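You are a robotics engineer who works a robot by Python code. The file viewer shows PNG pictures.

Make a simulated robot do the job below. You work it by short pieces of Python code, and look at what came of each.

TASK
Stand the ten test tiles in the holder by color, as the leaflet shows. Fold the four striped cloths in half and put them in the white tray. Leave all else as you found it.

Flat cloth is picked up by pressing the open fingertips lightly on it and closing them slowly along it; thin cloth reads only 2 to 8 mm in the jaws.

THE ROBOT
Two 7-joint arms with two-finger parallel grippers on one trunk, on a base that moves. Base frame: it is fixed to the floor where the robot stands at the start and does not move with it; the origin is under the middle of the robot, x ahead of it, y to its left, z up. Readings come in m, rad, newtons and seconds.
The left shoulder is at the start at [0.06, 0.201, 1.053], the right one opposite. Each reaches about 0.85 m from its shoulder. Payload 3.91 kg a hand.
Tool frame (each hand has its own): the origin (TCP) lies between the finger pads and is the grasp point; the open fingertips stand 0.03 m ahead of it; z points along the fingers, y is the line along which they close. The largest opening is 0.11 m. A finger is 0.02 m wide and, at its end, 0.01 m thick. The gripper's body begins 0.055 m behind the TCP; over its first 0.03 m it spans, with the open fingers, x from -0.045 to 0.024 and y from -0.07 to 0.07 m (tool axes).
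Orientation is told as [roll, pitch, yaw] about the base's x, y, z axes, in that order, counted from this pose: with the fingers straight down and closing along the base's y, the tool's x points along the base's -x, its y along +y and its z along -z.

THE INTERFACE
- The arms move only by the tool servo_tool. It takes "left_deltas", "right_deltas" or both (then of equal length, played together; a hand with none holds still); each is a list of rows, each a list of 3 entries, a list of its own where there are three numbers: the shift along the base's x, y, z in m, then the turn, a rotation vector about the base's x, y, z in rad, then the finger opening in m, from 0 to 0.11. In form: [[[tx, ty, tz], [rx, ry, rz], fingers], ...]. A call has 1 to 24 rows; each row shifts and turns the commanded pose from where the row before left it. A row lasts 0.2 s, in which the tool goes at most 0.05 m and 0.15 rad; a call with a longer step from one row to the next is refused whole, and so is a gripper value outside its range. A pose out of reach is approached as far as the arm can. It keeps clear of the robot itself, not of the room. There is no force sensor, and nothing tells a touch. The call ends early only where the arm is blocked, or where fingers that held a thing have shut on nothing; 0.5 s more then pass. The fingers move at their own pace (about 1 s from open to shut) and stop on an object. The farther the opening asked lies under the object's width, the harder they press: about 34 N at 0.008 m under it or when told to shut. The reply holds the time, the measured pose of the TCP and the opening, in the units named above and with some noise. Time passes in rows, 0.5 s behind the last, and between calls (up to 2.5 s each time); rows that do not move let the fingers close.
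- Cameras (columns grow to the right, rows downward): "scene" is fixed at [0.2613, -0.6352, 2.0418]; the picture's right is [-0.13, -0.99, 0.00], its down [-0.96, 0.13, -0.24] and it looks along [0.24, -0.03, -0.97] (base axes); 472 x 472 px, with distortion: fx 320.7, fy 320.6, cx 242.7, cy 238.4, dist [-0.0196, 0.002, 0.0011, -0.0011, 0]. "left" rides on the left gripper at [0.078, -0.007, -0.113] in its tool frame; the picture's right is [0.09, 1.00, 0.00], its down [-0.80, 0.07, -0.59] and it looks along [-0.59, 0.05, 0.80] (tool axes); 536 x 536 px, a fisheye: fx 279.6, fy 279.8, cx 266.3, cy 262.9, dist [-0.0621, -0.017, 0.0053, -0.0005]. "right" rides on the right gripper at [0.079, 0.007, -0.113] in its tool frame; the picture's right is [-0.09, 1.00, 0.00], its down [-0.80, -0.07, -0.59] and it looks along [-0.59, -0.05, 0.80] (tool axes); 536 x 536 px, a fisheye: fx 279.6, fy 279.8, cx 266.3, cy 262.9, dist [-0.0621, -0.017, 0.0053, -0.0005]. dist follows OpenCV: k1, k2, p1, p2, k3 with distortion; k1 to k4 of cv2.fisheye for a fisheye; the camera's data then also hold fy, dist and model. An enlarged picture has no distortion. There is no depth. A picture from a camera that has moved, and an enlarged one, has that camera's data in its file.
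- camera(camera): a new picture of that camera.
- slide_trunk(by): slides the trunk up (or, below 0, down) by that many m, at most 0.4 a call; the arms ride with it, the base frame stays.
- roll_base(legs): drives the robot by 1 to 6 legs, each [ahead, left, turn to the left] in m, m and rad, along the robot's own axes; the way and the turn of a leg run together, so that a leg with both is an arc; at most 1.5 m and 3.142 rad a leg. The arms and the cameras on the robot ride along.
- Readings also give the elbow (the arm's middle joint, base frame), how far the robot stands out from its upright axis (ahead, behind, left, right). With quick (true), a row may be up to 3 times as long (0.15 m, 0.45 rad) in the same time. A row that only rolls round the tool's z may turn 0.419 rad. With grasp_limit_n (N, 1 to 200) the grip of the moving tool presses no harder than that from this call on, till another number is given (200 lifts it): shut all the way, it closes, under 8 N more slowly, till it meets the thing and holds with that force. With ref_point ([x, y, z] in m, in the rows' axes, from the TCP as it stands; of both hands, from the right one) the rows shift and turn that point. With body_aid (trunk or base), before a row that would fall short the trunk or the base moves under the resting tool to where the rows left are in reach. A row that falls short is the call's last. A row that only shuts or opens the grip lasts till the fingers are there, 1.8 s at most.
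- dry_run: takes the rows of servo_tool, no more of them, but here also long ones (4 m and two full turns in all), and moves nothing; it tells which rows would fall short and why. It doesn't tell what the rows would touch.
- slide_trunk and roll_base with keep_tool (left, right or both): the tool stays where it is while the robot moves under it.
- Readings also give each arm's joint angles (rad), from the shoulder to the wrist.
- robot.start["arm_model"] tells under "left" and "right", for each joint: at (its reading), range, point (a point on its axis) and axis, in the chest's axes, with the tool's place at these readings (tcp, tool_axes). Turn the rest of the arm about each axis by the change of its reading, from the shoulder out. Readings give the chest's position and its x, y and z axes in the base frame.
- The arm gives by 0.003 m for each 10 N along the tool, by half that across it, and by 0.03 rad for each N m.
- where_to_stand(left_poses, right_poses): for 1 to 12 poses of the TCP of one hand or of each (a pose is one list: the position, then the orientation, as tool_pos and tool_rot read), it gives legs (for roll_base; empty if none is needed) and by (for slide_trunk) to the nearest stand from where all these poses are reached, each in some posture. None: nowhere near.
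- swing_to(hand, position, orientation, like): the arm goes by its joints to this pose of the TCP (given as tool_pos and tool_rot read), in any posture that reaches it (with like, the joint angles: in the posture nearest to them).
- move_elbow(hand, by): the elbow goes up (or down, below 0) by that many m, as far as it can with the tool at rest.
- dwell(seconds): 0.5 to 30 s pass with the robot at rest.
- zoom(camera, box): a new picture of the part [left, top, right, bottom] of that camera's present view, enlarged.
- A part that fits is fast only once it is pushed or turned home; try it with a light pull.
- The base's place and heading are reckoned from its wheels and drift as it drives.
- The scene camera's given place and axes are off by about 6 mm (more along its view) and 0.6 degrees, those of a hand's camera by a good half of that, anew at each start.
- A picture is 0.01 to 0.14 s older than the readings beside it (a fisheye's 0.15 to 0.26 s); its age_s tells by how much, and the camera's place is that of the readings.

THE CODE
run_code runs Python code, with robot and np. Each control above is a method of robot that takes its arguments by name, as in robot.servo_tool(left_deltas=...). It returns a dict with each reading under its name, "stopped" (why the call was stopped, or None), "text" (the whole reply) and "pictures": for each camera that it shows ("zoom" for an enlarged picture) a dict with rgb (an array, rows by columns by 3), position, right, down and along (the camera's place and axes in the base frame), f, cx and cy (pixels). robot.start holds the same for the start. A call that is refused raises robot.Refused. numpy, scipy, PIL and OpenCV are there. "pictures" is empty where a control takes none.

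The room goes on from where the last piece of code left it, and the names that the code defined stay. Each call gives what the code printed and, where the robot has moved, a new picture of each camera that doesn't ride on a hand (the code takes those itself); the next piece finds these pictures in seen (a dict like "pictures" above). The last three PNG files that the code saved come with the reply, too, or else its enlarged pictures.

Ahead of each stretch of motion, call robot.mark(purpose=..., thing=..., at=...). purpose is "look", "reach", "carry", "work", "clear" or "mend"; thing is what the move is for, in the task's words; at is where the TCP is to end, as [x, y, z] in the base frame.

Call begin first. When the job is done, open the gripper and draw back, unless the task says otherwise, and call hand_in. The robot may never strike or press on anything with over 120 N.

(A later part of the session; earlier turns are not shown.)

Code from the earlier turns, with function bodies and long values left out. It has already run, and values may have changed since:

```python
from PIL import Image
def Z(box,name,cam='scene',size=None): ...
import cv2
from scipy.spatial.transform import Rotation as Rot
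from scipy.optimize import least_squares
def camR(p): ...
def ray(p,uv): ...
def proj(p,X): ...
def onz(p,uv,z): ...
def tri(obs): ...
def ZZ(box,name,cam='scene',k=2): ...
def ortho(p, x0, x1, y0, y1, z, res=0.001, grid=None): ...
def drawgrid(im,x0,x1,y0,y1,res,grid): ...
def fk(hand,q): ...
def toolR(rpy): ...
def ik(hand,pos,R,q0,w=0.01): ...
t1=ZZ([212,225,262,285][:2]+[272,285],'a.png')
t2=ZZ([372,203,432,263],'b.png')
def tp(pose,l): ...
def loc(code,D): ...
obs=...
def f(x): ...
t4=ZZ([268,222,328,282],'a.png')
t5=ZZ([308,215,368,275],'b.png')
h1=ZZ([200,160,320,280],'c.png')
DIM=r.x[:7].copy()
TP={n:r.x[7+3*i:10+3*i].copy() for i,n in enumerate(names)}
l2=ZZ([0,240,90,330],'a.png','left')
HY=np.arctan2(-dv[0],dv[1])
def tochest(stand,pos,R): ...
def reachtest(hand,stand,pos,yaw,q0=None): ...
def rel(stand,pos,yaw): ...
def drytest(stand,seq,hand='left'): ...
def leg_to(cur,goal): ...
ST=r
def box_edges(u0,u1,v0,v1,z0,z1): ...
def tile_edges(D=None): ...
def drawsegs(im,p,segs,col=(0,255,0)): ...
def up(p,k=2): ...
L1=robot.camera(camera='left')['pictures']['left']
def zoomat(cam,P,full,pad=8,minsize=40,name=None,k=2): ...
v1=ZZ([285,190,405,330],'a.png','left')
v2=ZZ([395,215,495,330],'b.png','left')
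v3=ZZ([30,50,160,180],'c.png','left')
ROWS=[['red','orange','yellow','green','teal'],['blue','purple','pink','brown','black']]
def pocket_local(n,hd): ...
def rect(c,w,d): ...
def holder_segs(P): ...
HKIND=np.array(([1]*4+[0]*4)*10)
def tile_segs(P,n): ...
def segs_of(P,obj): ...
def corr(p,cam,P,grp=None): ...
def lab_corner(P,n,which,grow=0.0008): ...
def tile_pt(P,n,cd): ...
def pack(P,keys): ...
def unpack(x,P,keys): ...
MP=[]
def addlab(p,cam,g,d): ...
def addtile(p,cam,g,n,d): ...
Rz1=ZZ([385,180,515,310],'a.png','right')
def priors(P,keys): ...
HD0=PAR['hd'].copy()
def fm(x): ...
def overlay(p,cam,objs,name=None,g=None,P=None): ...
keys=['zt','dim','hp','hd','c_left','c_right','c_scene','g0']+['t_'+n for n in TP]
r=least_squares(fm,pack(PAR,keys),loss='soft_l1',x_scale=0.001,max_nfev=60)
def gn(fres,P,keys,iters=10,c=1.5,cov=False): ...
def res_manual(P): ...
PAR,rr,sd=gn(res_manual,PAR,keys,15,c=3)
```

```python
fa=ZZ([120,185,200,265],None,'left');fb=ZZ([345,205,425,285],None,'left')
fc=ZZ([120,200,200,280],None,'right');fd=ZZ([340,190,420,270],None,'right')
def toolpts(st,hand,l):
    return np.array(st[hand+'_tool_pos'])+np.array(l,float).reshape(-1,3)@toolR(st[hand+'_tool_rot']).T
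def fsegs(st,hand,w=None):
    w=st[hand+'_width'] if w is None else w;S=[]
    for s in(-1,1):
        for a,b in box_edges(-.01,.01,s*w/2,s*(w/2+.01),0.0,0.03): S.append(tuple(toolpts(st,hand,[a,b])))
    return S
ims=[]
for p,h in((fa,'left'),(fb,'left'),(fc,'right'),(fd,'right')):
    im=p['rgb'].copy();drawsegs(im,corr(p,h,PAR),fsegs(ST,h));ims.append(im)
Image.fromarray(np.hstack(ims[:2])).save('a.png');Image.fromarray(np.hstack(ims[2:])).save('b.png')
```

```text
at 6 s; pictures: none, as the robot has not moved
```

View /workdir/runs/start0/a.png

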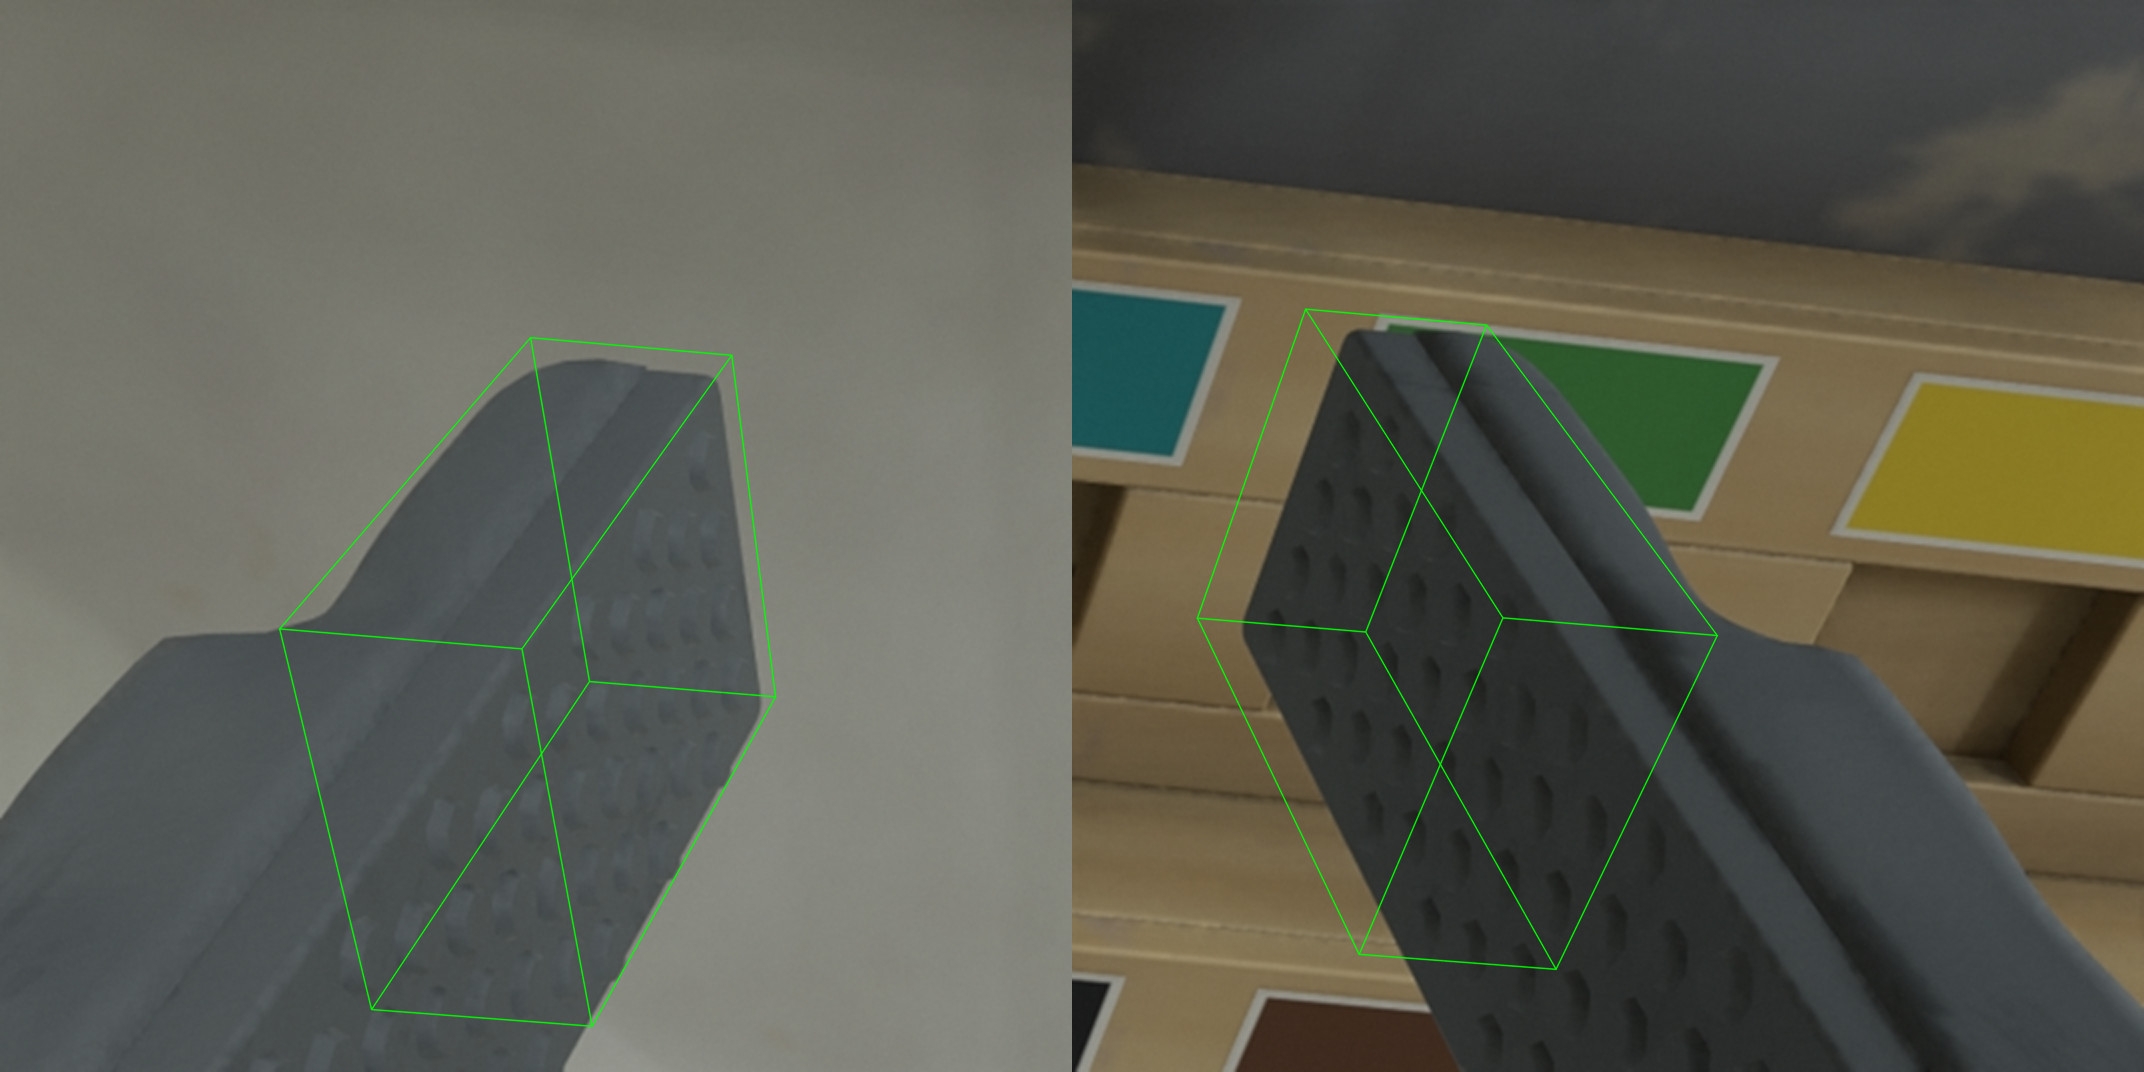

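View /workdir/runs/start0/b.png

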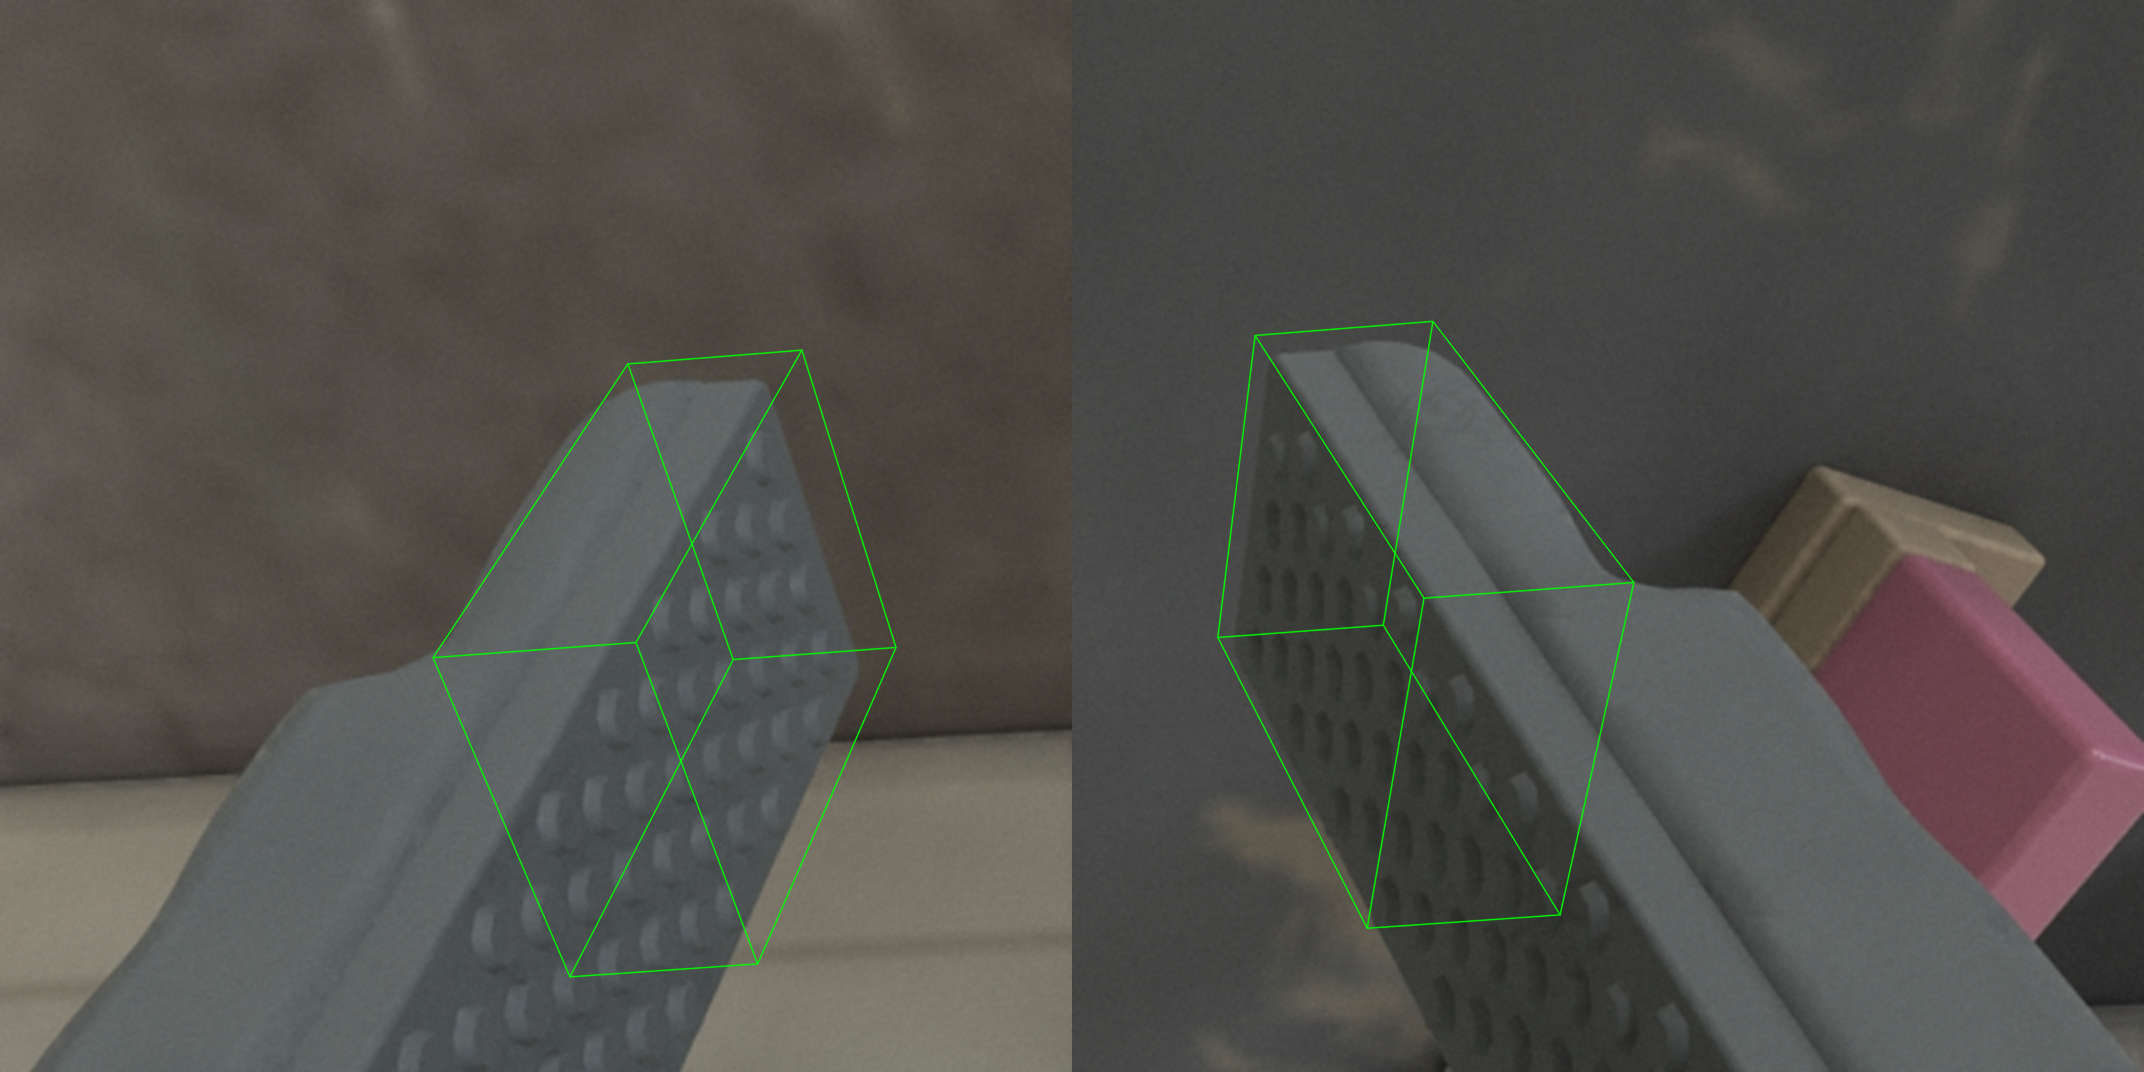

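```python
PAR['tip']=np.array([.0097,.0004,.0297])
TIPOBS=[]
def addtips(p,h,st,s,near,far,g=None):
    for sx,uv in((1,near),(-1,far)):
        MP.append((p,h,g,(lambda P,sx=sx,s=s,h=h,st=st:toolpts(st,h,[sx*P['tip'][0],s*(st[h+'_width']/2+P['tip'][1]),P['tip'][2]])[0]),uv))
addtips(fa,'left',ST,-1,(719,376),(763,710));addtips(fb,'left',ST,1,(278,329),(169,631))
addtips(fc,'right',ST,-1,(766,379),(860,668));addtips(fd,'right',ST,1,(198,353),(162,650))
def priors(P,keys):
    r=[]
    for k in keys:
        if k in('c_left','c_right'): r+=list(P[k]/np.array([.002,.002,.008]+[.004]*3))
        elif k=='c_scene': r+=list(P[k]/np.array([.03]*3+[.03]*3))
        elif k=='g0': r+=list(P[k]/np.array([.03,.03,.001,.002,.002,.03]))
        elif k[0]=='g': r+=list(P[k]/np.array([.0005]*3+[.0012]*3))
        elif k=='hd': r+=list((P[k]-HD0)/.003)
        elif k=='dim': r+=list((P[k]-DIM)/.001)
        elif k=='tip': r+=list((P[k]-[.0098,.0002,.0298])/.0005)
    return r
keys=['zt','dim','hp','hd','tip','c_left','c_right','c_scene','g0']+['t_'+n for n in TP]
PAR,rr,sd=gn(res_manual,PAR,keys,15,c=3)
print(rr.std(),np.abs(rr).max(),rr[-16:])
for k in keys: print(k,PAR[k],sd[k] if k[:2]!='t_' else '')
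```

```text
0.8380513826126551 7.637706435214739 [-0.2816 -0.1889  0.0758 -0.1621  0.0938  0.0983  0.1486  0.1744 -0.1235 -0.4832  0.4516  0.009   0.068   0.6693 -0.3977 -0.1314]
zt [0.7997] [0.0014]
dim [0.039  0.011  0.0685 0.0235 0.0075 0.0093 0.0227] [0.0001 0.0001 0.0003 0.0001 0.0002 0.0004 0.0005]
hp [ 0.661  -0.7525  0.0695] [0.0031 0.0009 0.0012]
hd [ 0.0751  0.0851  0.0294  0.0697  0.043   0.0345 -0.0335  0.054   0.0241  0.012 ] [0.0002 0.0003 0.0005 0.0006 0.003  0.003  0.003  0.0002 0.0002 0.003 ]
tip [0.0096 0.0005 0.0297] [0.0001 0.0005 0.0005]
c_left [-0.0018 -0.0016  0.0103  0.0039 -0.0008 -0.005 ] [0.0002 0.0005 0.0013 0.0022 0.0012 0.0007]
c_right [ 0.0008 -0.0008 -0.0049  0.0011  0.0048  0.0016] [0.0002 0.0005 0.0015 0.002  0.001  0.0008]
c_scene [-0.0164  0.0065  0.0078 -0.0054  0.0087  0.0022] [0.0026 0.0028 0.0025 0.0022 0.0021 0.0009]
g0 [-0.0069  0.014   0.0001 -0.0005  0.0013  0.0042] [0.0034 0.0032 0.0009 0.0016 0.0019 0.0042]
t_black [ 0.53   -0.5936 -0.5717] 
t_purple [ 0.5537 -0.662   0.6146] 
t_red [ 0.445  -0.608  -1.1003] 
t_pink [ 0.5187 -1.3559 -1.872 ] 
t_blue [ 0.4529 -1.233  -3.6554] 
t_brown [ 0.5381 -1.246   0.3978] 
t_green [ 0.5378 -0.8481 -0.5331] 
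t_teal [ 0.4319 -0.8101 -1.6716] 
t_orange [ 0.5129 -0.9984 -1.9634] 
t_yellow [ 0.4551 -1.048  -0.1371]
at 6 s; pictures: none, as the robot has not moved
```

```python
def rayhit(o,X,boxes):
    """boxes: (R,t,lo,hi); True where segment X->o passes through a box"""
    hit=np.zeros(len(X),bool)
    for R,t,lo,hi in boxes:
        a=(X-t)@R;b=(o-t)@R;d=b-a;d[np.abs(d)<1e-12]=1e-12
        t0=(lo-a)/d;t1=(hi-a)/d
        tn=np.minimum(t0,t1).max(1);tf=np.maximum(t0,t1).min(1)
        hit|=(tn<tf)&(tf>1e-4)&(tn<1)
    return hit
def Rz(a): return Rot.from_euler('z',a).as_matrix()
def tile_boxes(R,t,D,e):
    W,T,H,F,B,hf,hg=D
    return [(R,t,np.array([-T/2,-W/2,hf-2*abs(e)-.0005])-e,np.array([T/2,W/2,H])+e),(R,t,np.array([-F,-W/2,0])-e,np.array([B,W/2,hf])+e)]
def grip_boxes(st,hand):
    R=toolR(st[hand+'_tool_rot']);t=np.array(st[hand+'_tool_pos']);w=st[hand+'_width']/2;B=[]
    for s in(-1,1):
        for z0,z1,th,xw in((-.002,.032,.012,.0115),(-.06,.003,.023,.013)):
            y=sorted([s*(w-.001),s*(w+th)]);B.append((R,t,np.array([-xw,y[0],z0]),np.array([xw,y[1],z1])))
    B.append((R,t,np.array([-.047,-.075,-.10]),np.array([.026,.075,-.045])))
    return B
def tile_pose(P,n):
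    v=P['t_'+n]
    return Rz(v[2]),np.array([v[0],v[1],v[3] if len(v)>3 else P['zt'][0]])
def holder_boxes(P):
    R=Rz(P['hp'][2]);t=np.array([*P['hp'][:2],P['zt'][0]])
    return [(R,t,np.array([-.053,-.188,0]),np.array([.032,.188,.028])),(R,t,np.array([.033,-.188,0]),np.array([.117,.188,.068]))]
def findedges(p,q,S,kinds,boxes,rad_m=0.002,step_px=14,thr=4.0):
    """p image, q corrected cam; returns seg idx,t,m,n,scale(px per m)"""
    o=q['position'];H,Wd=p['rgb'].shape[:2];out=[]
    if '_g' not in p:
        g=p['rgb'].astype(np.float32);p['_g']=cv2.GaussianBlur(g,(0,0),1.2)
    g=p['_g'];Rq=camR(q)
    for i,(a,b) in enumerate(S):
        if min(((a-o)@Rq)[2],((b-o)@Rq)[2])<0.02: continue
        ua,ub=proj(q,[a,b]);Lp=np.linalg.norm(ub-ua);Lm=np.linalg.norm(b-a)
        if Lp<20 or Lm<0.006: continue
        m0=min(.3,0.0025/Lm);k=int(np.clip(Lp/step_px,2,12));ts=np.linspace(m0,1-m0,k)
        X=a+(b-a)*ts[:,None];vis=~rayhit(o,X,boxes)
        uv=proj(q,X);tn=proj(q,X+(b-a)*1e-3)-uv;tn/=np.linalg.norm(tn,axis=1,keepdims=True)
        for j in np.where(vis)[0]:
            sc_=q['f']/((X[j]-o)@Rq)[2] if q.get('model')!='fisheye' else q['f']/np.linalg.norm(X[j]-o)
            rad=max(4,rad_m*sc_);n=np.array([-tn[j,1],tn[j,0]])
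            if uv[j].min()<rad+8 or uv[j,0]>Wd-rad-8 or uv[j,1]>H-rad-8: continue
            s=np.arange(-rad-2,rad+2.01,.5);tt=np.linspace(-5,5,5)
            G=uv[j]+s[:,None,None]*n+tt[None,:,None]*tn[j]
            pr=cv2.remap(g,G[...,0].astype(np.float32),G[...,1].astype(np.float32),cv2.INTER_LINEAR).mean(1)
            if kinds[i]==1:
                e=pr.min(1);base=max(np.median(e[:4]),np.median(e[-4:]))
                if e.max()-base<15: continue
                kmax=e.argmax();lo=e[:kmax+1].min();hi=e[kmax:].min()
                l=np.where(e[:kmax+1]<(e[kmax]+lo)/2)[0];h=np.where(e[kmax:]<(e[kmax]+hi)/2)[0]
                if not len(l) or not len(h): continue
                l=l[-1];h=h[0]+kmax
                sl_=np.interp((e[kmax]+lo)/2,[e[l],e[l+1]],[s[l],s[l+1]]);sh_=np.interp((e[kmax]+hi)/2,[e[h],e[h-1]],[s[h],s[h-1]])
                off=(sl_+sh_)/2
            else:
                d=np.linalg.norm(pr[4:]-pr[:-4],axis=1);ss=s[2:-2]
                dw=d*np.exp(-.5*(ss/(rad*.7))**2);km=dw.argmax()
                if km==0 or km==len(d)-1 or d[km]<thr*2: continue
                while 0<km<len(d)-1 and max(d[km-1],d[km+1])>d[km]: km+=1 if d[km+1]>d[km-1] else -1
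                if km==0 or km==len(d)-1: continue
                off=ss[km]+.25*(d[km-1]-d[km+1])/(d[km-1]-2*d[km]+d[km+1]-1e-9)
            out.append((i,ts[j],*(uv[j]+off*n),*n,sc_))
    return np.array(out).reshape(-1,7)
VIEWS=[] # dict(p,cam,g,objs,st,M)
ONTABLE=set(TP)
def scene_boxes(P,obj,st,cam,present):
    B=[]
    for n in present: B+=tile_boxes(*tile_pose(P,n),P['dim'],-.0004 if n==obj else .002)
    B+=holder_boxes(P)
    if st is not None and cam!='scene': B+=grip_boxes(st,cam)
    return B
def measure(v,P,rad=0.002):
    q=corr(v['p'],v['cam'],P,v['g']);v['M']={}
    for o in v['objs']:
        S=segs_of(P,o);kinds=HKIND if o=='holder' else np.zeros(len(S),int)
        B=scene_boxes(P,o,v['st'],v['cam'],v['present'])+v.get('extra',[])
        M=findedges(v['p'],q,S,kinds,B,rad_m=max(rad,.003) if o=='holder' and rad>0.0011 else max(rad,0.002 if o=='holder' else 0))
        if len(M): v['M'][o]=M
def res_views(P,views):
    r=[];SG={}
    for v in views:
        q=corr(v['p'],v['cam'],P,v['g'])
        for o,M in v['M'].items():
            if o not in SG: SG[o]=segs_of(P,o)
            S=SG[o][M[:,0].astype(int)];X=S[:,0]+(S[:,1]-S[:,0])*M[:,1:2]
            r.append(((proj(q,X)-M[:,2:4])*M[:,4:6]).sum(1)/M[:,6]/0.0004)
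    return np.concatenate(r) if r else np.zeros(0)
def addview(p,cam,g,objs,st):
    v=dict(p=p,cam=cam,g=g,objs=objs,st=st,present=set(ONTABLE));VIEWS.append(v)
    if g and g not in PAR: PAR[g]=np.zeros(6)
    return v
def showview(v,P=None,name=None):
    P=P or PAR;im=overlay(v['p'],v['cam'],v['objs'],None,v['g'],P)
    for o,M in v.get('M',{}).items():
        for m in M: cv2.circle(im,(int(m[2]),int(m[3])),2,(255,0,255),-1)
    if name: Image.fromarray(im).save(name)
    return im
def snap(cam,st,g,objs,maxd=0.5):
    """zooms of the objects from the present pose"""
    full=robot.camera(camera=cam)['pictures'][cam];q=corr(full,cam,PAR);vs=[];Rq=camR(q)
    GB=grip_boxes(st,cam)
    for o in objs:
        if o=='holder':
            S=holder_segs(PAR).reshape(10,-1,3);parts=[S[[0,1,5,6]],S[[2,7]],S[[3,4,8,9]]]
        else: parts=[segs_of(PAR,o)]
        for X in parts:
            X=X.reshape(-1,3);c=(X-q['position'])@Rq;ang=np.arctan2(np.hypot(c[:,0],c[:,1]),c[:,2])
            ok=(ang<1.05)&~rayhit(q['position'],X,GB);uv=proj(q,X);ok&=(uv.min(1)>5)&(uv.max(1)<531)
            if ok.mean()<.3 or np.linalg.norm(c[ok],axis=1).mean()>maxd: continue
            z=zoomat(cam,X[ok],q,pad=6);vs.append(addview(z,cam,g,[o],st))
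    return vs,full
for p,ob in((t1,['black','purple','red']),(t2,['pink','blue','brown']),(t4,['green','teal']),(t5,['orange','yellow']),(h1,['holder'])): addview(p,'scene',None,ob,None)
vs,_=snap('left',ST,'g1',list(TP)+['holder'],0.7);print([v['objs'] for v in vs])
vs2,_=snap('right',ST,'g1r',['pink','blue','brown'],0.7)
TIPMP=MP[-8:]
def res_tips(P):
    return np.concatenate([(proj(corr(p,cam,P,g),fn(P))[0]-uv)/3 for p,cam,g,fn,uv in TIPMP])
def allkeys(): return ['zt','dim','hp','hd','tip','c_left','c_right','c_scene']+sorted({v['g'] for v in VIEWS if v['g']})+['t_'+n for n in TP]
import time
def bundle(rads=(0.002,0.0012),remeasure=None,verbose=True):
    global PAR
    keys=allkeys()
    for rad in rads:
        for v in (VIEWS if remeasure is None else remeasure): measure(v,PAR,rad)
        PAR,rr,sd=gn(lambda P:np.r_[res_views(P,VIEWS),res_tips(P)],PAR,keys,4,c=1.0)
    print('n',len(rr),'mad mm',np.median(np.abs(rr))*.4)
    if verbose:
        for k in keys: print(k,PAR[k],sd[k] if k[:2]!='t_' and k[0]!='g' else '')
t0=time.time();bundle();print(time.time()-t0)
ims=[cv2.resize(showview(v),(536,536)) for v in vs]
while len(ims)%4: ims.append(ims[0]*0)
Image.fromarray(np.vstack([np.hstack(ims[i:i+4]) for i in range(0,len(ims),4)])).save('m.png')
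```

```text
[['black'], ['purple'], ['red'], ['pink'], ['blue'], ['brown'], ['green'], ['teal'], ['orange'], ['yellow'], ['holder'], ['holder']]
n 3060 mad mm 0.16302279536294317
zt [0.7989] [0.0015]
dim [0.0395 0.0114 0.0684 0.024  0.008  0.0093 0.0232] [0.0001 0.     0.0001 0.0001 0.     0.0001 0.001 ]
hp [ 0.6628 -0.7521  0.0703] [0.001  0.001  0.0014]
hd [ 0.075   0.0848  0.03    0.0706  0.0434  0.0351 -0.0345  0.0543  0.0249  0.012 ] [0.0001 0.0002 0.0001 0.0004 0.0001 0.0001 0.0001 0.0001 0.0001 0.003 ]
tip [0.0096 0.0004 0.0297] [0.0001 0.0005 0.0005]
c_left [-0.0019 -0.0018  0.0106  0.0025 -0.0003 -0.0046] [0.0002 0.0004 0.0014 0.0012 0.0013 0.0011]
c_right [ 0.001  -0.0007 -0.0045  0.0017  0.0035  0.0019] [0.0004 0.0004 0.0015 0.0017 0.002  0.0012]
c_scene [-0.0107  0.011   0.0048 -0.0016  0.004   0.0025] [0.0013 0.0012 0.0021 0.0007 0.0007 0.0013]
g1 [ 0.0001  0.      0.     -0.0001  0.      0.0003] 
g1r [-0.0001 -0.      0.      0.0003  0.0002 -0.    ] 
t_black [ 0.5303 -0.5932 -0.5653] 
t_purple [ 0.5542 -0.6618  0.6106] 
t_red [ 0.4447 -0.6078 -1.1065] 
t_pink [ 0.5192 -1.3561 -1.8884] 
t_blue [ 0.4534 -1.2332 -3.649 ] 
t_brown [ 0.5388 -1.246   0.3955] 
t_green [ 0.5384 -0.8484 -0.5352] 
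t_teal [ 0.4325 -0.8104 -1.6633] 
t_orange [ 0.5129 -0.9988 -1.9747] 
t_yellow [ 0.4555 -1.0484 -0.1457] 
3.465829372406006
at 6 s; pictures: none, as the robot has not moved
```

View /workdir/runs/start0/m.png

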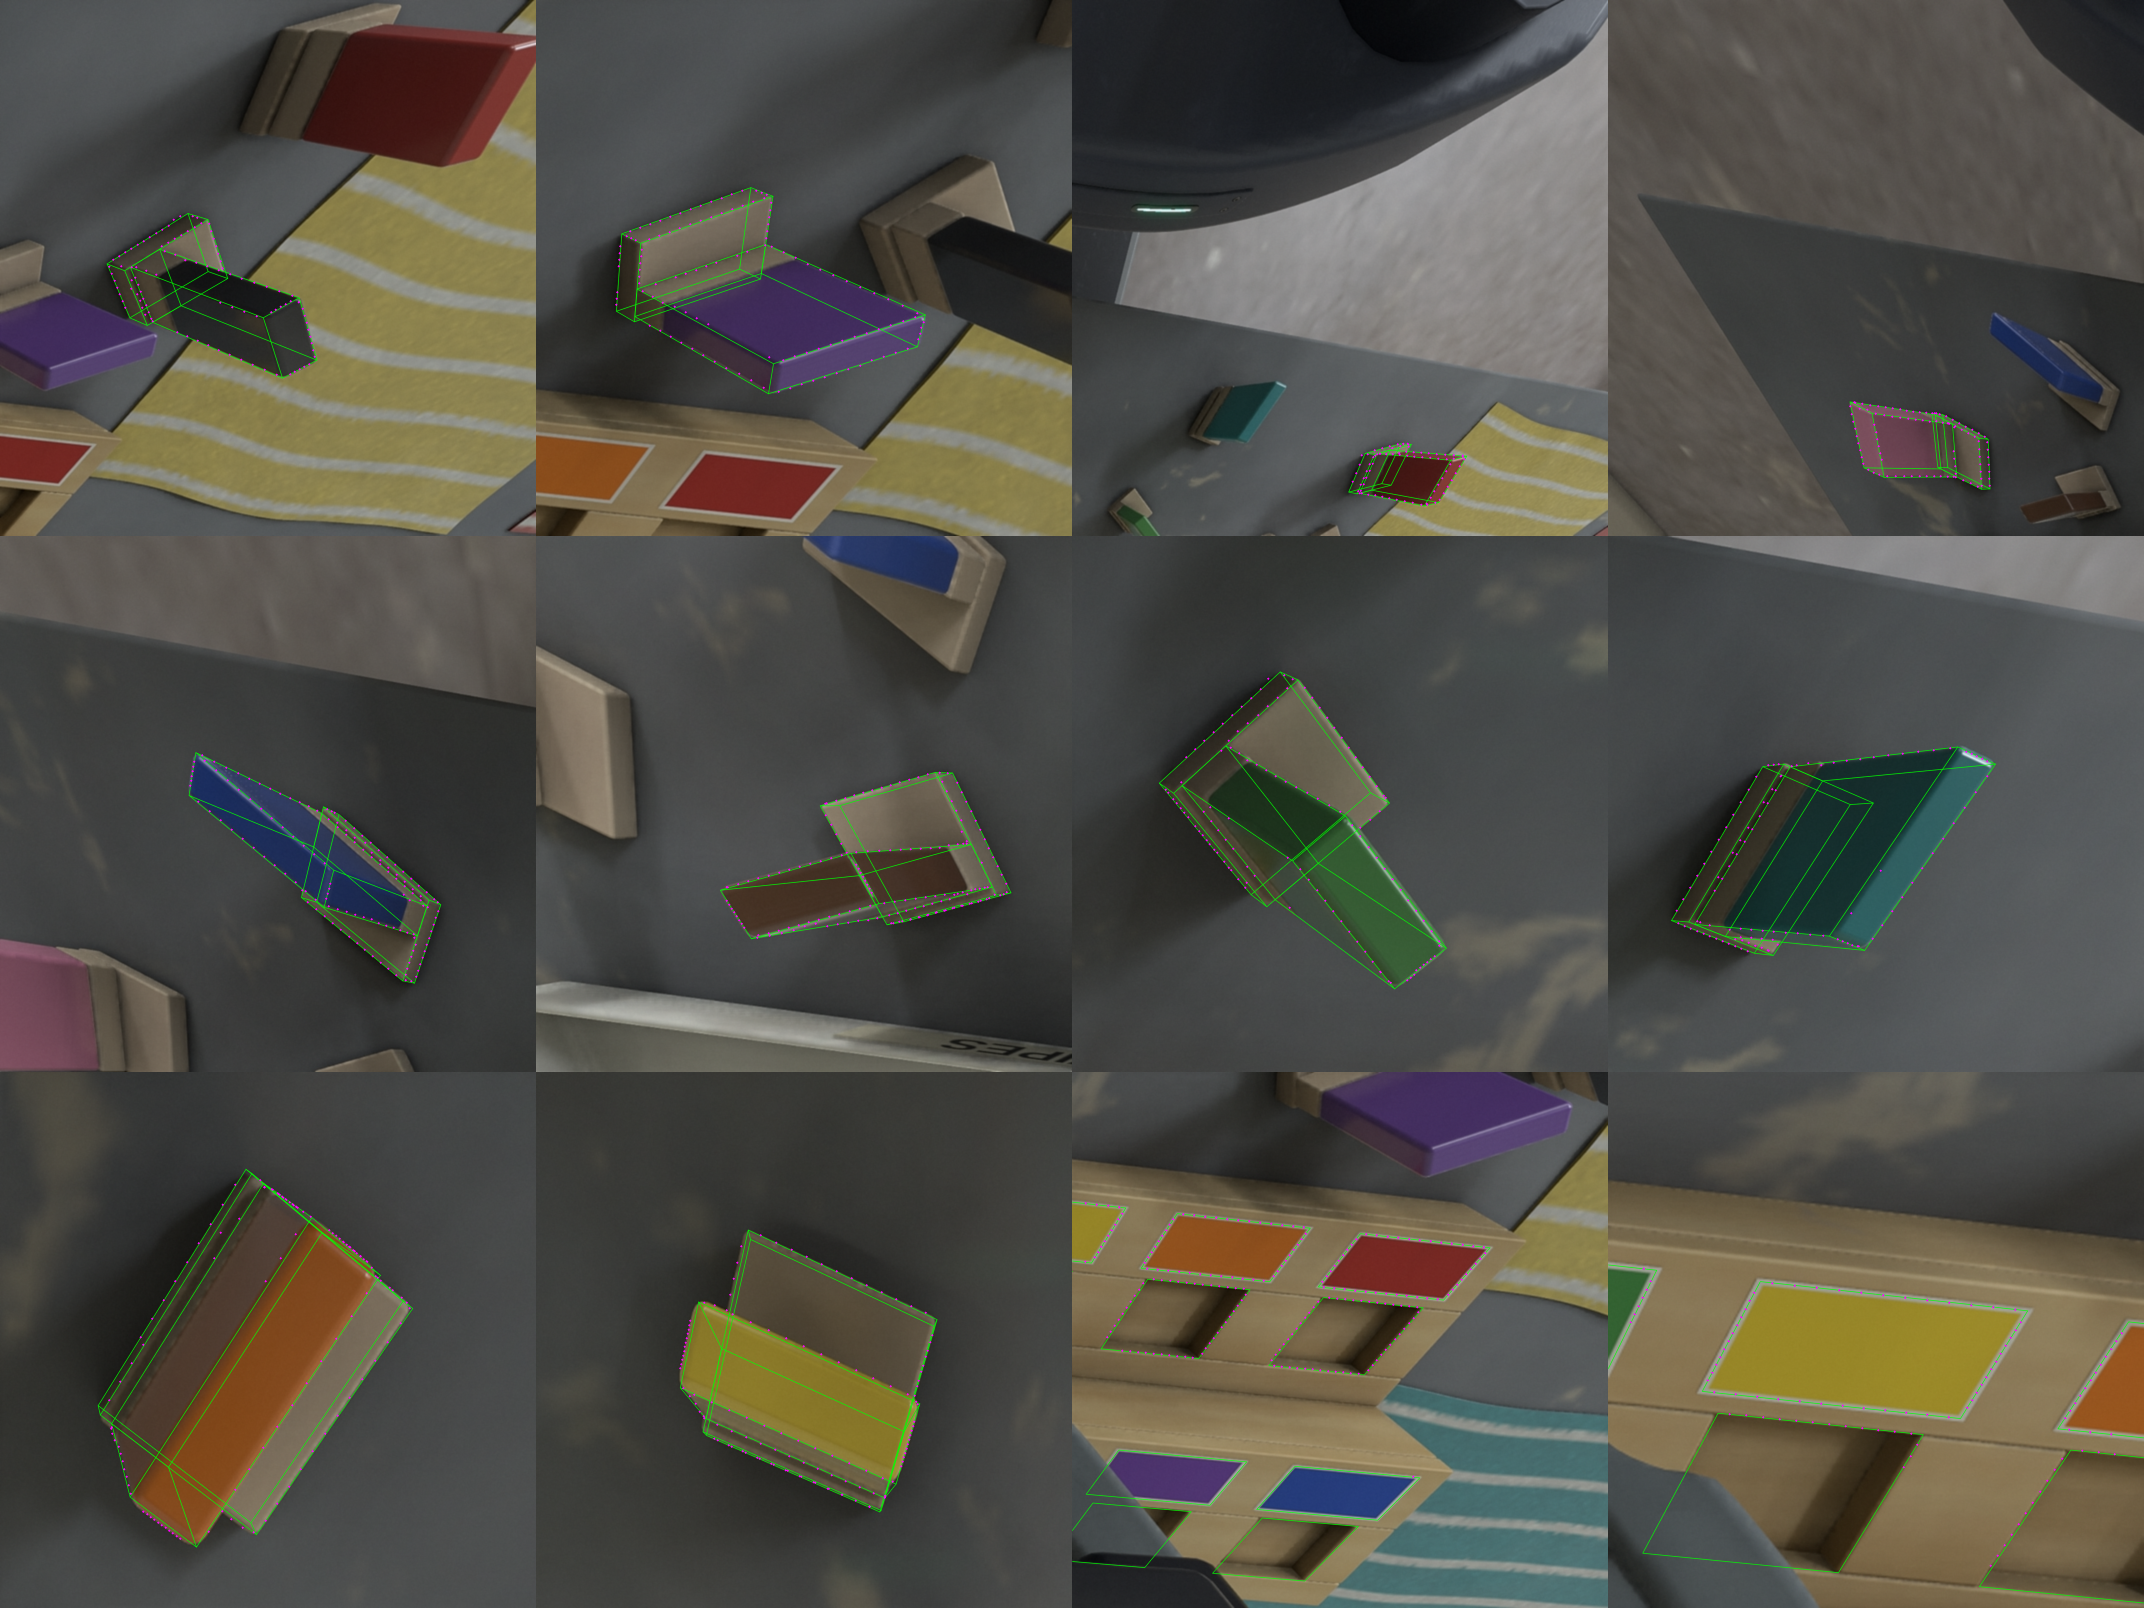

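```python
def grip_boxes(st,hand):
    R=toolR(st[hand+'_tool_rot']);t=np.array(st[hand+'_tool_pos']);w=st[hand+'_width']/2;B=[]
    for s in(-1,1):
        for z0,z1,th,xw in((-.002,.031,.0115,.011),(-.06,.002,.021,.012)):
            y=sorted([s*(w-.0003),s*(w+th)]);B.append((R,t,np.array([-xw,y[0],z0]),np.array([xw,y[1],z1])))
    B.append((R,t,np.array([-.047,-.072,-.10]),np.array([.025,.072,-.054])))
    return B
def pocket(n,P=None):
    P=P or PAR
    return tp([*P['hp'],P['zt'][0]],pocket_local(n,P['hd']))[0]
im=v2['rgb'].copy();q=corr(v2,'left',PAR,'g1')
for n,dep in(('red',.010),('orange',.012),('blue',.008)):
    c=pocket_local(n,PAR['hd'])-[0,0,dep]
    drawsegs(im,q,[tuple(tp([*PAR['hp'],PAR['zt'][0]],[a,b])) for a,b in rect(c,PAR['hd'][4],PAR['hd'][5])])
Image.fromarray(cv2.resize(im[350:850,270:770],None,fx=2,fy=2,interpolation=cv2.INTER_CUBIC)).save('a.png')

def blend(W,rad):
    """W: waypoints (n x 7); corners rounded by quadratic Beziers of up to rad m"""
    W=np.array(W,float);out=[W[0]];n=len(W)
    rad=np.broadcast_to(rad,(n,))
    for i in range(1,n-1):
        a,b,c=W[i-1],W[i],W[i+1]
        la=np.linalg.norm((b-a)[:3])+1e-9;lc=np.linalg.norm((c-b)[:3])+1e-9
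        fa=min(rad[i]/la,.5 if i>1 else .9);fc=min(rad[i]/lc,.5 if i<n-2 else .9)
        p0=b+(a-b)*fa;p2=b+(c-b)*fc
        for t in np.linspace(0,1,25): out.append((1-t)**2*p0+2*t*(1-t)*b+t*t*p2)
    out.append(W[-1]);out=np.array(out)
    D=[out[0]]
    for a,b in zip(out[:-1],out[1:]):
        for t in np.linspace(0,1,9)[1:]: D.append(a+(b-a)*t)
    return np.array(D)
def costs(D,v,w):
    d=np.diff(D,axis=0)
    return np.maximum(np.linalg.norm(d[:,:3],axis=1)/v,np.linalg.norm(d[:,3:6],axis=1)/w)+1e-9
def timing(total,ein,eout):
    ramp_in=[.35,.7][-ein:] if ein else [];ramp_out=[.75,.5,.25][-eout:] if eout else []
    ramp=ramp_in+ramp_out
    k=max(0,int(np.ceil(total-sum(ramp))))
    sp=np.array(ramp_in+[1.]*k+ramp_out)
    while len(sp)>2 and sp.sum()>total*2.2: sp=np.delete(sp,sp.argmax())
    return np.cumsum(sp)/sp.sum()
def sample(W,rad=.05,v=.045,w=.14,ein=2,eout=3):
    D=blend(W,rad);s=np.r_[0,np.cumsum(costs(D,v,w))]
    ts=timing(s[-1],ein,eout)*s[-1]
    return np.vstack([D[0],np.stack([np.interp(ts,s,D[:,k]) for k in range(7)],1)])
def torows(Q):
    rows=[]
    for a,b in zip(Q[:-1],Q[1:]):
        rv=Rot.from_matrix(toolR(b[3:6])@toolR(a[3:6]).T).as_rotvec()
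        rows.append([[float(x) for x in b[:3]-a[:3]],[float(x) for x in rv],float(np.clip(b[6],0,.11))])
    return rows
CMD={h:np.r_[ST[h+'_tool_pos'],ST[h+'_tool_rot'],.11] for h in('left','right')}
def now(h):
    """measured pose, yaw unwrapped near the last command, with the commanded opening"""
    c=CMD[h].copy();m=np.r_[ST[h+'_tool_pos'],ST[h+'_tool_rot'],c[6]]
    m[5]+=2*np.pi*np.round((c[5]-m[5])/2/np.pi);return m
def play(QL=None,QR=None,**kw):
    global ST
    rows={h:torows(Q) for h,Q in(('left',QL),('right',QR)) if Q is not None}
    n=len(next(iter(rows.values())));k=int(np.ceil(n/24));cuts=np.linspace(0,n,k+1).round().astype(int)
    for a,b in zip(cuts[:-1],cuts[1:]):
        ST=robot.servo_tool(**{h+'_deltas':r[a:b] for h,r in rows.items()},**kw)
        for h,Q in(('left',QL),('right',QR)):
            if Q is not None: CMD[h]=Q[b].copy()
        if ST['stopped']: print('STOPPED',ST['stopped']);break
    for h in rows: print(h,n,'rows t',ST['clock'],'pos',ST[h+'_tool_pos'],'rot',ST[h+'_tool_rot'],'w',ST[h+'_width'],'err',((now(h)-CMD[h])[:6]*1000).round(1),'chest z',ST['chest position'][2])
    return ST
def wp(pos,yaw,w,roll=0,pitch=0): return np.r_[pos,roll,pitch,yaw,w]
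GZ=.067
def grasp_wp(n,dz=0,w=.062): 
    t=PAR['t_'+n];return wp([t[0],t[1],PAR['zt'][0]+GZ+dz],t[2],w)
a0=now('left');g=grasp_wp('black',.06);mid=g.copy();mid[2]+=.05;mid[:2]+=(a0-g)[:2]*.12
Q=sample([a0,mid,g],rad=.1);print(len(Q));print(robot.dry_run(left_deltas=torows(Q))['text'])
```

```text
14
every row is in reach
at 6 s; pictures: scene, a.png
```

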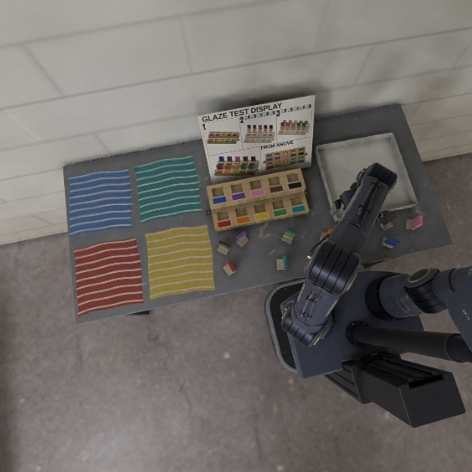

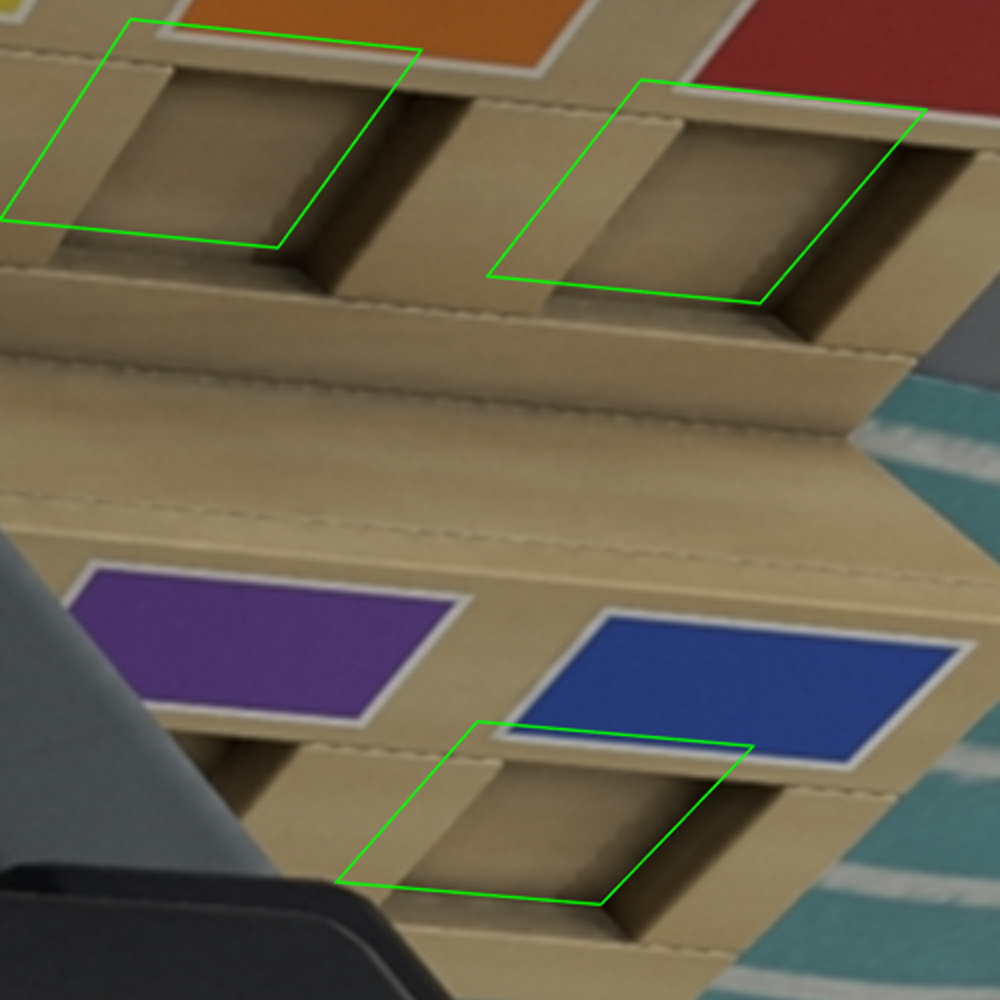

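```python
PAR['hd'][9]=.008;HD0[9]=.008
robot.mark(purpose='reach',thing='black test tile',at=[float(x) for x in grasp_wp('black')[:3]])
play(Q)
vs,full=snap('left',ST,'g2',list(TP)+['holder'],0.45);print([v['objs'] for v in vs])
for v in vs: measure(v,PAR,.003)
bundle(rads=(.003,.0015,.001),remeasure=vs)
def sheet(vs,name='m.png',sz=480,nc=3):
    ims=[cv2.resize(showview(v),(sz,sz),interpolation=cv2.INTER_AREA) for v in vs]
    while len(ims)%nc: ims.append(ims[0]*0)
    Image.fromarray(np.vstack([np.hstack(ims[i:i+nc]) for i in range(0,len(ims),nc)])).save(name)
sheet(vs)
```

```text
left 13 rows t 9.1 pos [0.5297, -0.5918, 0.9264] rot [-0.002, -0.002, -0.564] w 0.0637 err [-0.6  1.4  0.5 -2.  -2.   1.3] chest z 1.0529
[['black'], ['purple'], ['red'], ['green'], ['teal']]
n 3474 mad mm 0.16558959930006223
zt [0.7995] [0.0012]
dim [0.0395 0.0114 0.0684 0.0239 0.0079 0.0093 0.0232] [0.     0.     0.0001 0.     0.     0.0001 0.001 ]
hp [ 0.6623 -0.7524  0.0705] [0.0006 0.0004 0.001 ]
hd [ 0.075   0.0847  0.03    0.0705  0.0434  0.0351 -0.0345  0.0542  0.0248  0.008 ] [0.0001 0.0002 0.0001 0.0004 0.0001 0.0001 0.0001 0.0001 0.0001 0.003 ]
tip [0.0096 0.0003 0.0297] [0.0001 0.0004 0.0005]
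c_left [-0.0019 -0.0018  0.0107  0.0031 -0.     -0.0051] [0.0002 0.0004 0.0013 0.0009 0.001  0.0009]
c_right [ 0.0008 -0.0008 -0.0044  0.0014  0.0049  0.0022] [0.0004 0.0004 0.0014 0.0017 0.0019 0.0012]
c_scene [-0.0105  0.0113  0.0056 -0.0015  0.0042  0.0023] [0.0009 0.0011 0.0019 0.0007 0.0006 0.0009]
g1 [-0.0001  0.0001  0.0004 -0.     -0.0002 -0.0001] 
g1r [-0.0001  0.      0.0001  0.0005  0.0001  0.    ] 
g2 [ 0.0002 -0.0001 -0.0005  0.      0.0004  0.0008] 
t_black [ 0.53   -0.5937 -0.5657] 
t_purple [ 0.5538 -0.6622  0.6176] 
t_red [ 0.4447 -0.6082 -1.0985] 
t_pink [ 0.519  -1.3558 -1.8893] 
t_blue [ 0.4533 -1.233  -3.6491] 
t_brown [ 0.5386 -1.2457  0.3957] 
t_green [ 0.5382 -0.8485 -0.5404] 
t_teal [ 0.4322 -0.8106 -1.6616] 
t_orange [ 0.5127 -0.9988 -1.9744] 
t_yellow [ 0.4554 -1.0484 -0.1457]
at 9 s; pictures: scene, m.png
```

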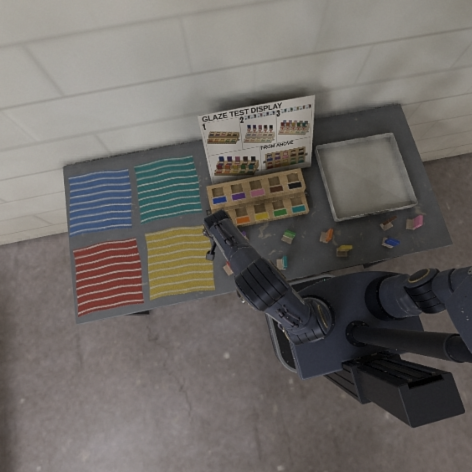

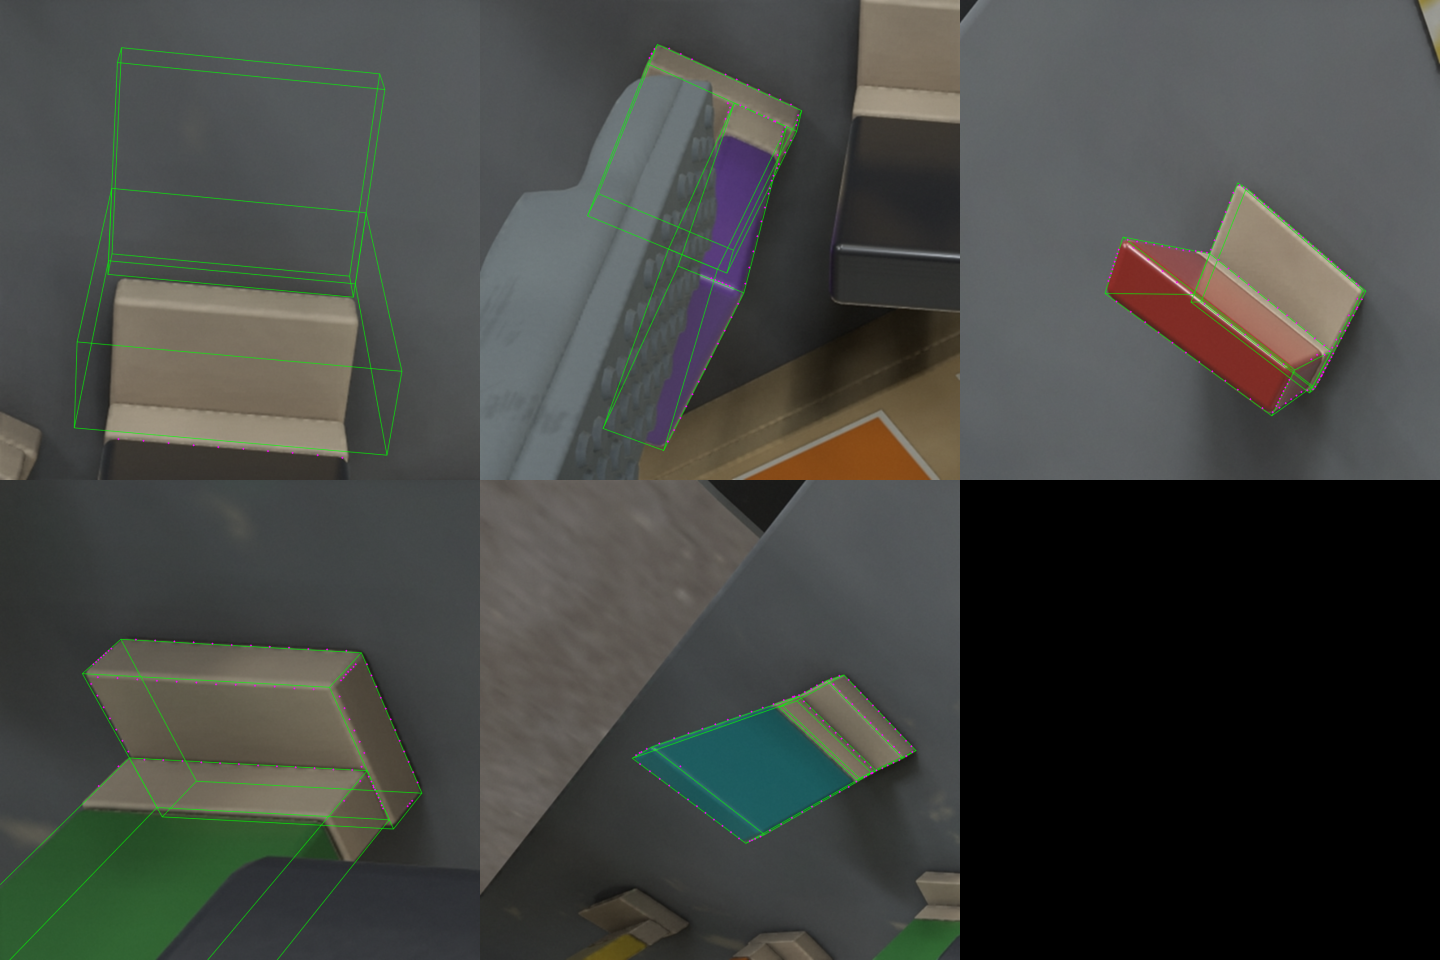

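```python
print({k:v for k,v in vs[0]['p'].items() if k not in('rgb','_g')})
print({k:v for k,v in vs[1]['p'].items() if k not in('rgb','_g')})
print({k:v for k,v in full.items() if k not in('rgb','_g')})
_=overlay(up(full),'left',list(TP)+['holder'],'a.png','g2')
z=zoomat('left',segs_of(PAR,'black'),corr(full,'left',PAR),pad=25)
print({k:v for k,v in z.items() if k not in('rgb','_g')})
_=overlay(z,'left',list(TP),'b.png','g2')
```

```text
{'position': array([ 0.4588, -0.5554,  1.0393]), 'right': array([ 0.4589,  0.8885, -0.0015]), 'down': array([ 0.7133, -0.3673,  0.5969]), 'along': array([ 0.5299, -0.275 , -0.8023]), 'f': 3163.4, 'cx': 508.1, 'cy': 1526.5, 'age_s': 0.166}
{'position': array([ 0.4588, -0.5554,  1.0393]), 'right': array([ 0.4589,  0.8885, -0.0015]), 'down': array([ 0.7133, -0.3673,  0.5969]), 'along': array([ 0.5299, -0.275 , -0.8023]), 'f': 2679.4, 'cx': 1065.3, 'cy': 721.1, 'age_s': 0.166}
{'position': array([ 0.4588, -0.5554,  1.0393]), 'right': array([ 0.4589,  0.8885, -0.0015]), 'down': array([ 0.7133, -0.3673,  0.5969]), 'along': array([ 0.5299, -0.275 , -0.8023]), 'f': 279.6, 'cx': 266.3, 'cy': 262.9, 'fy': 279.8, 'dist': array([-0.0621, -0.017 ,  0.0053, -0.0005]), 'model': 'fisheye', 'age_s': 0.166}
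{'position': array([ 0.4588, -0.5554,  1.0393]), 'right': array([ 0.4589,  0.8885, -0.0015]), 'down': array([ 0.7133, -0.3673,  0.5969]), 'along': array([ 0.5299, -0.275 , -0.8023]), 'f': 2098.4, 'cx': 520.7, 'cy': 1221.9, 'age_s': 0.166}
at 9 s; pictures: a.png, b.png
```

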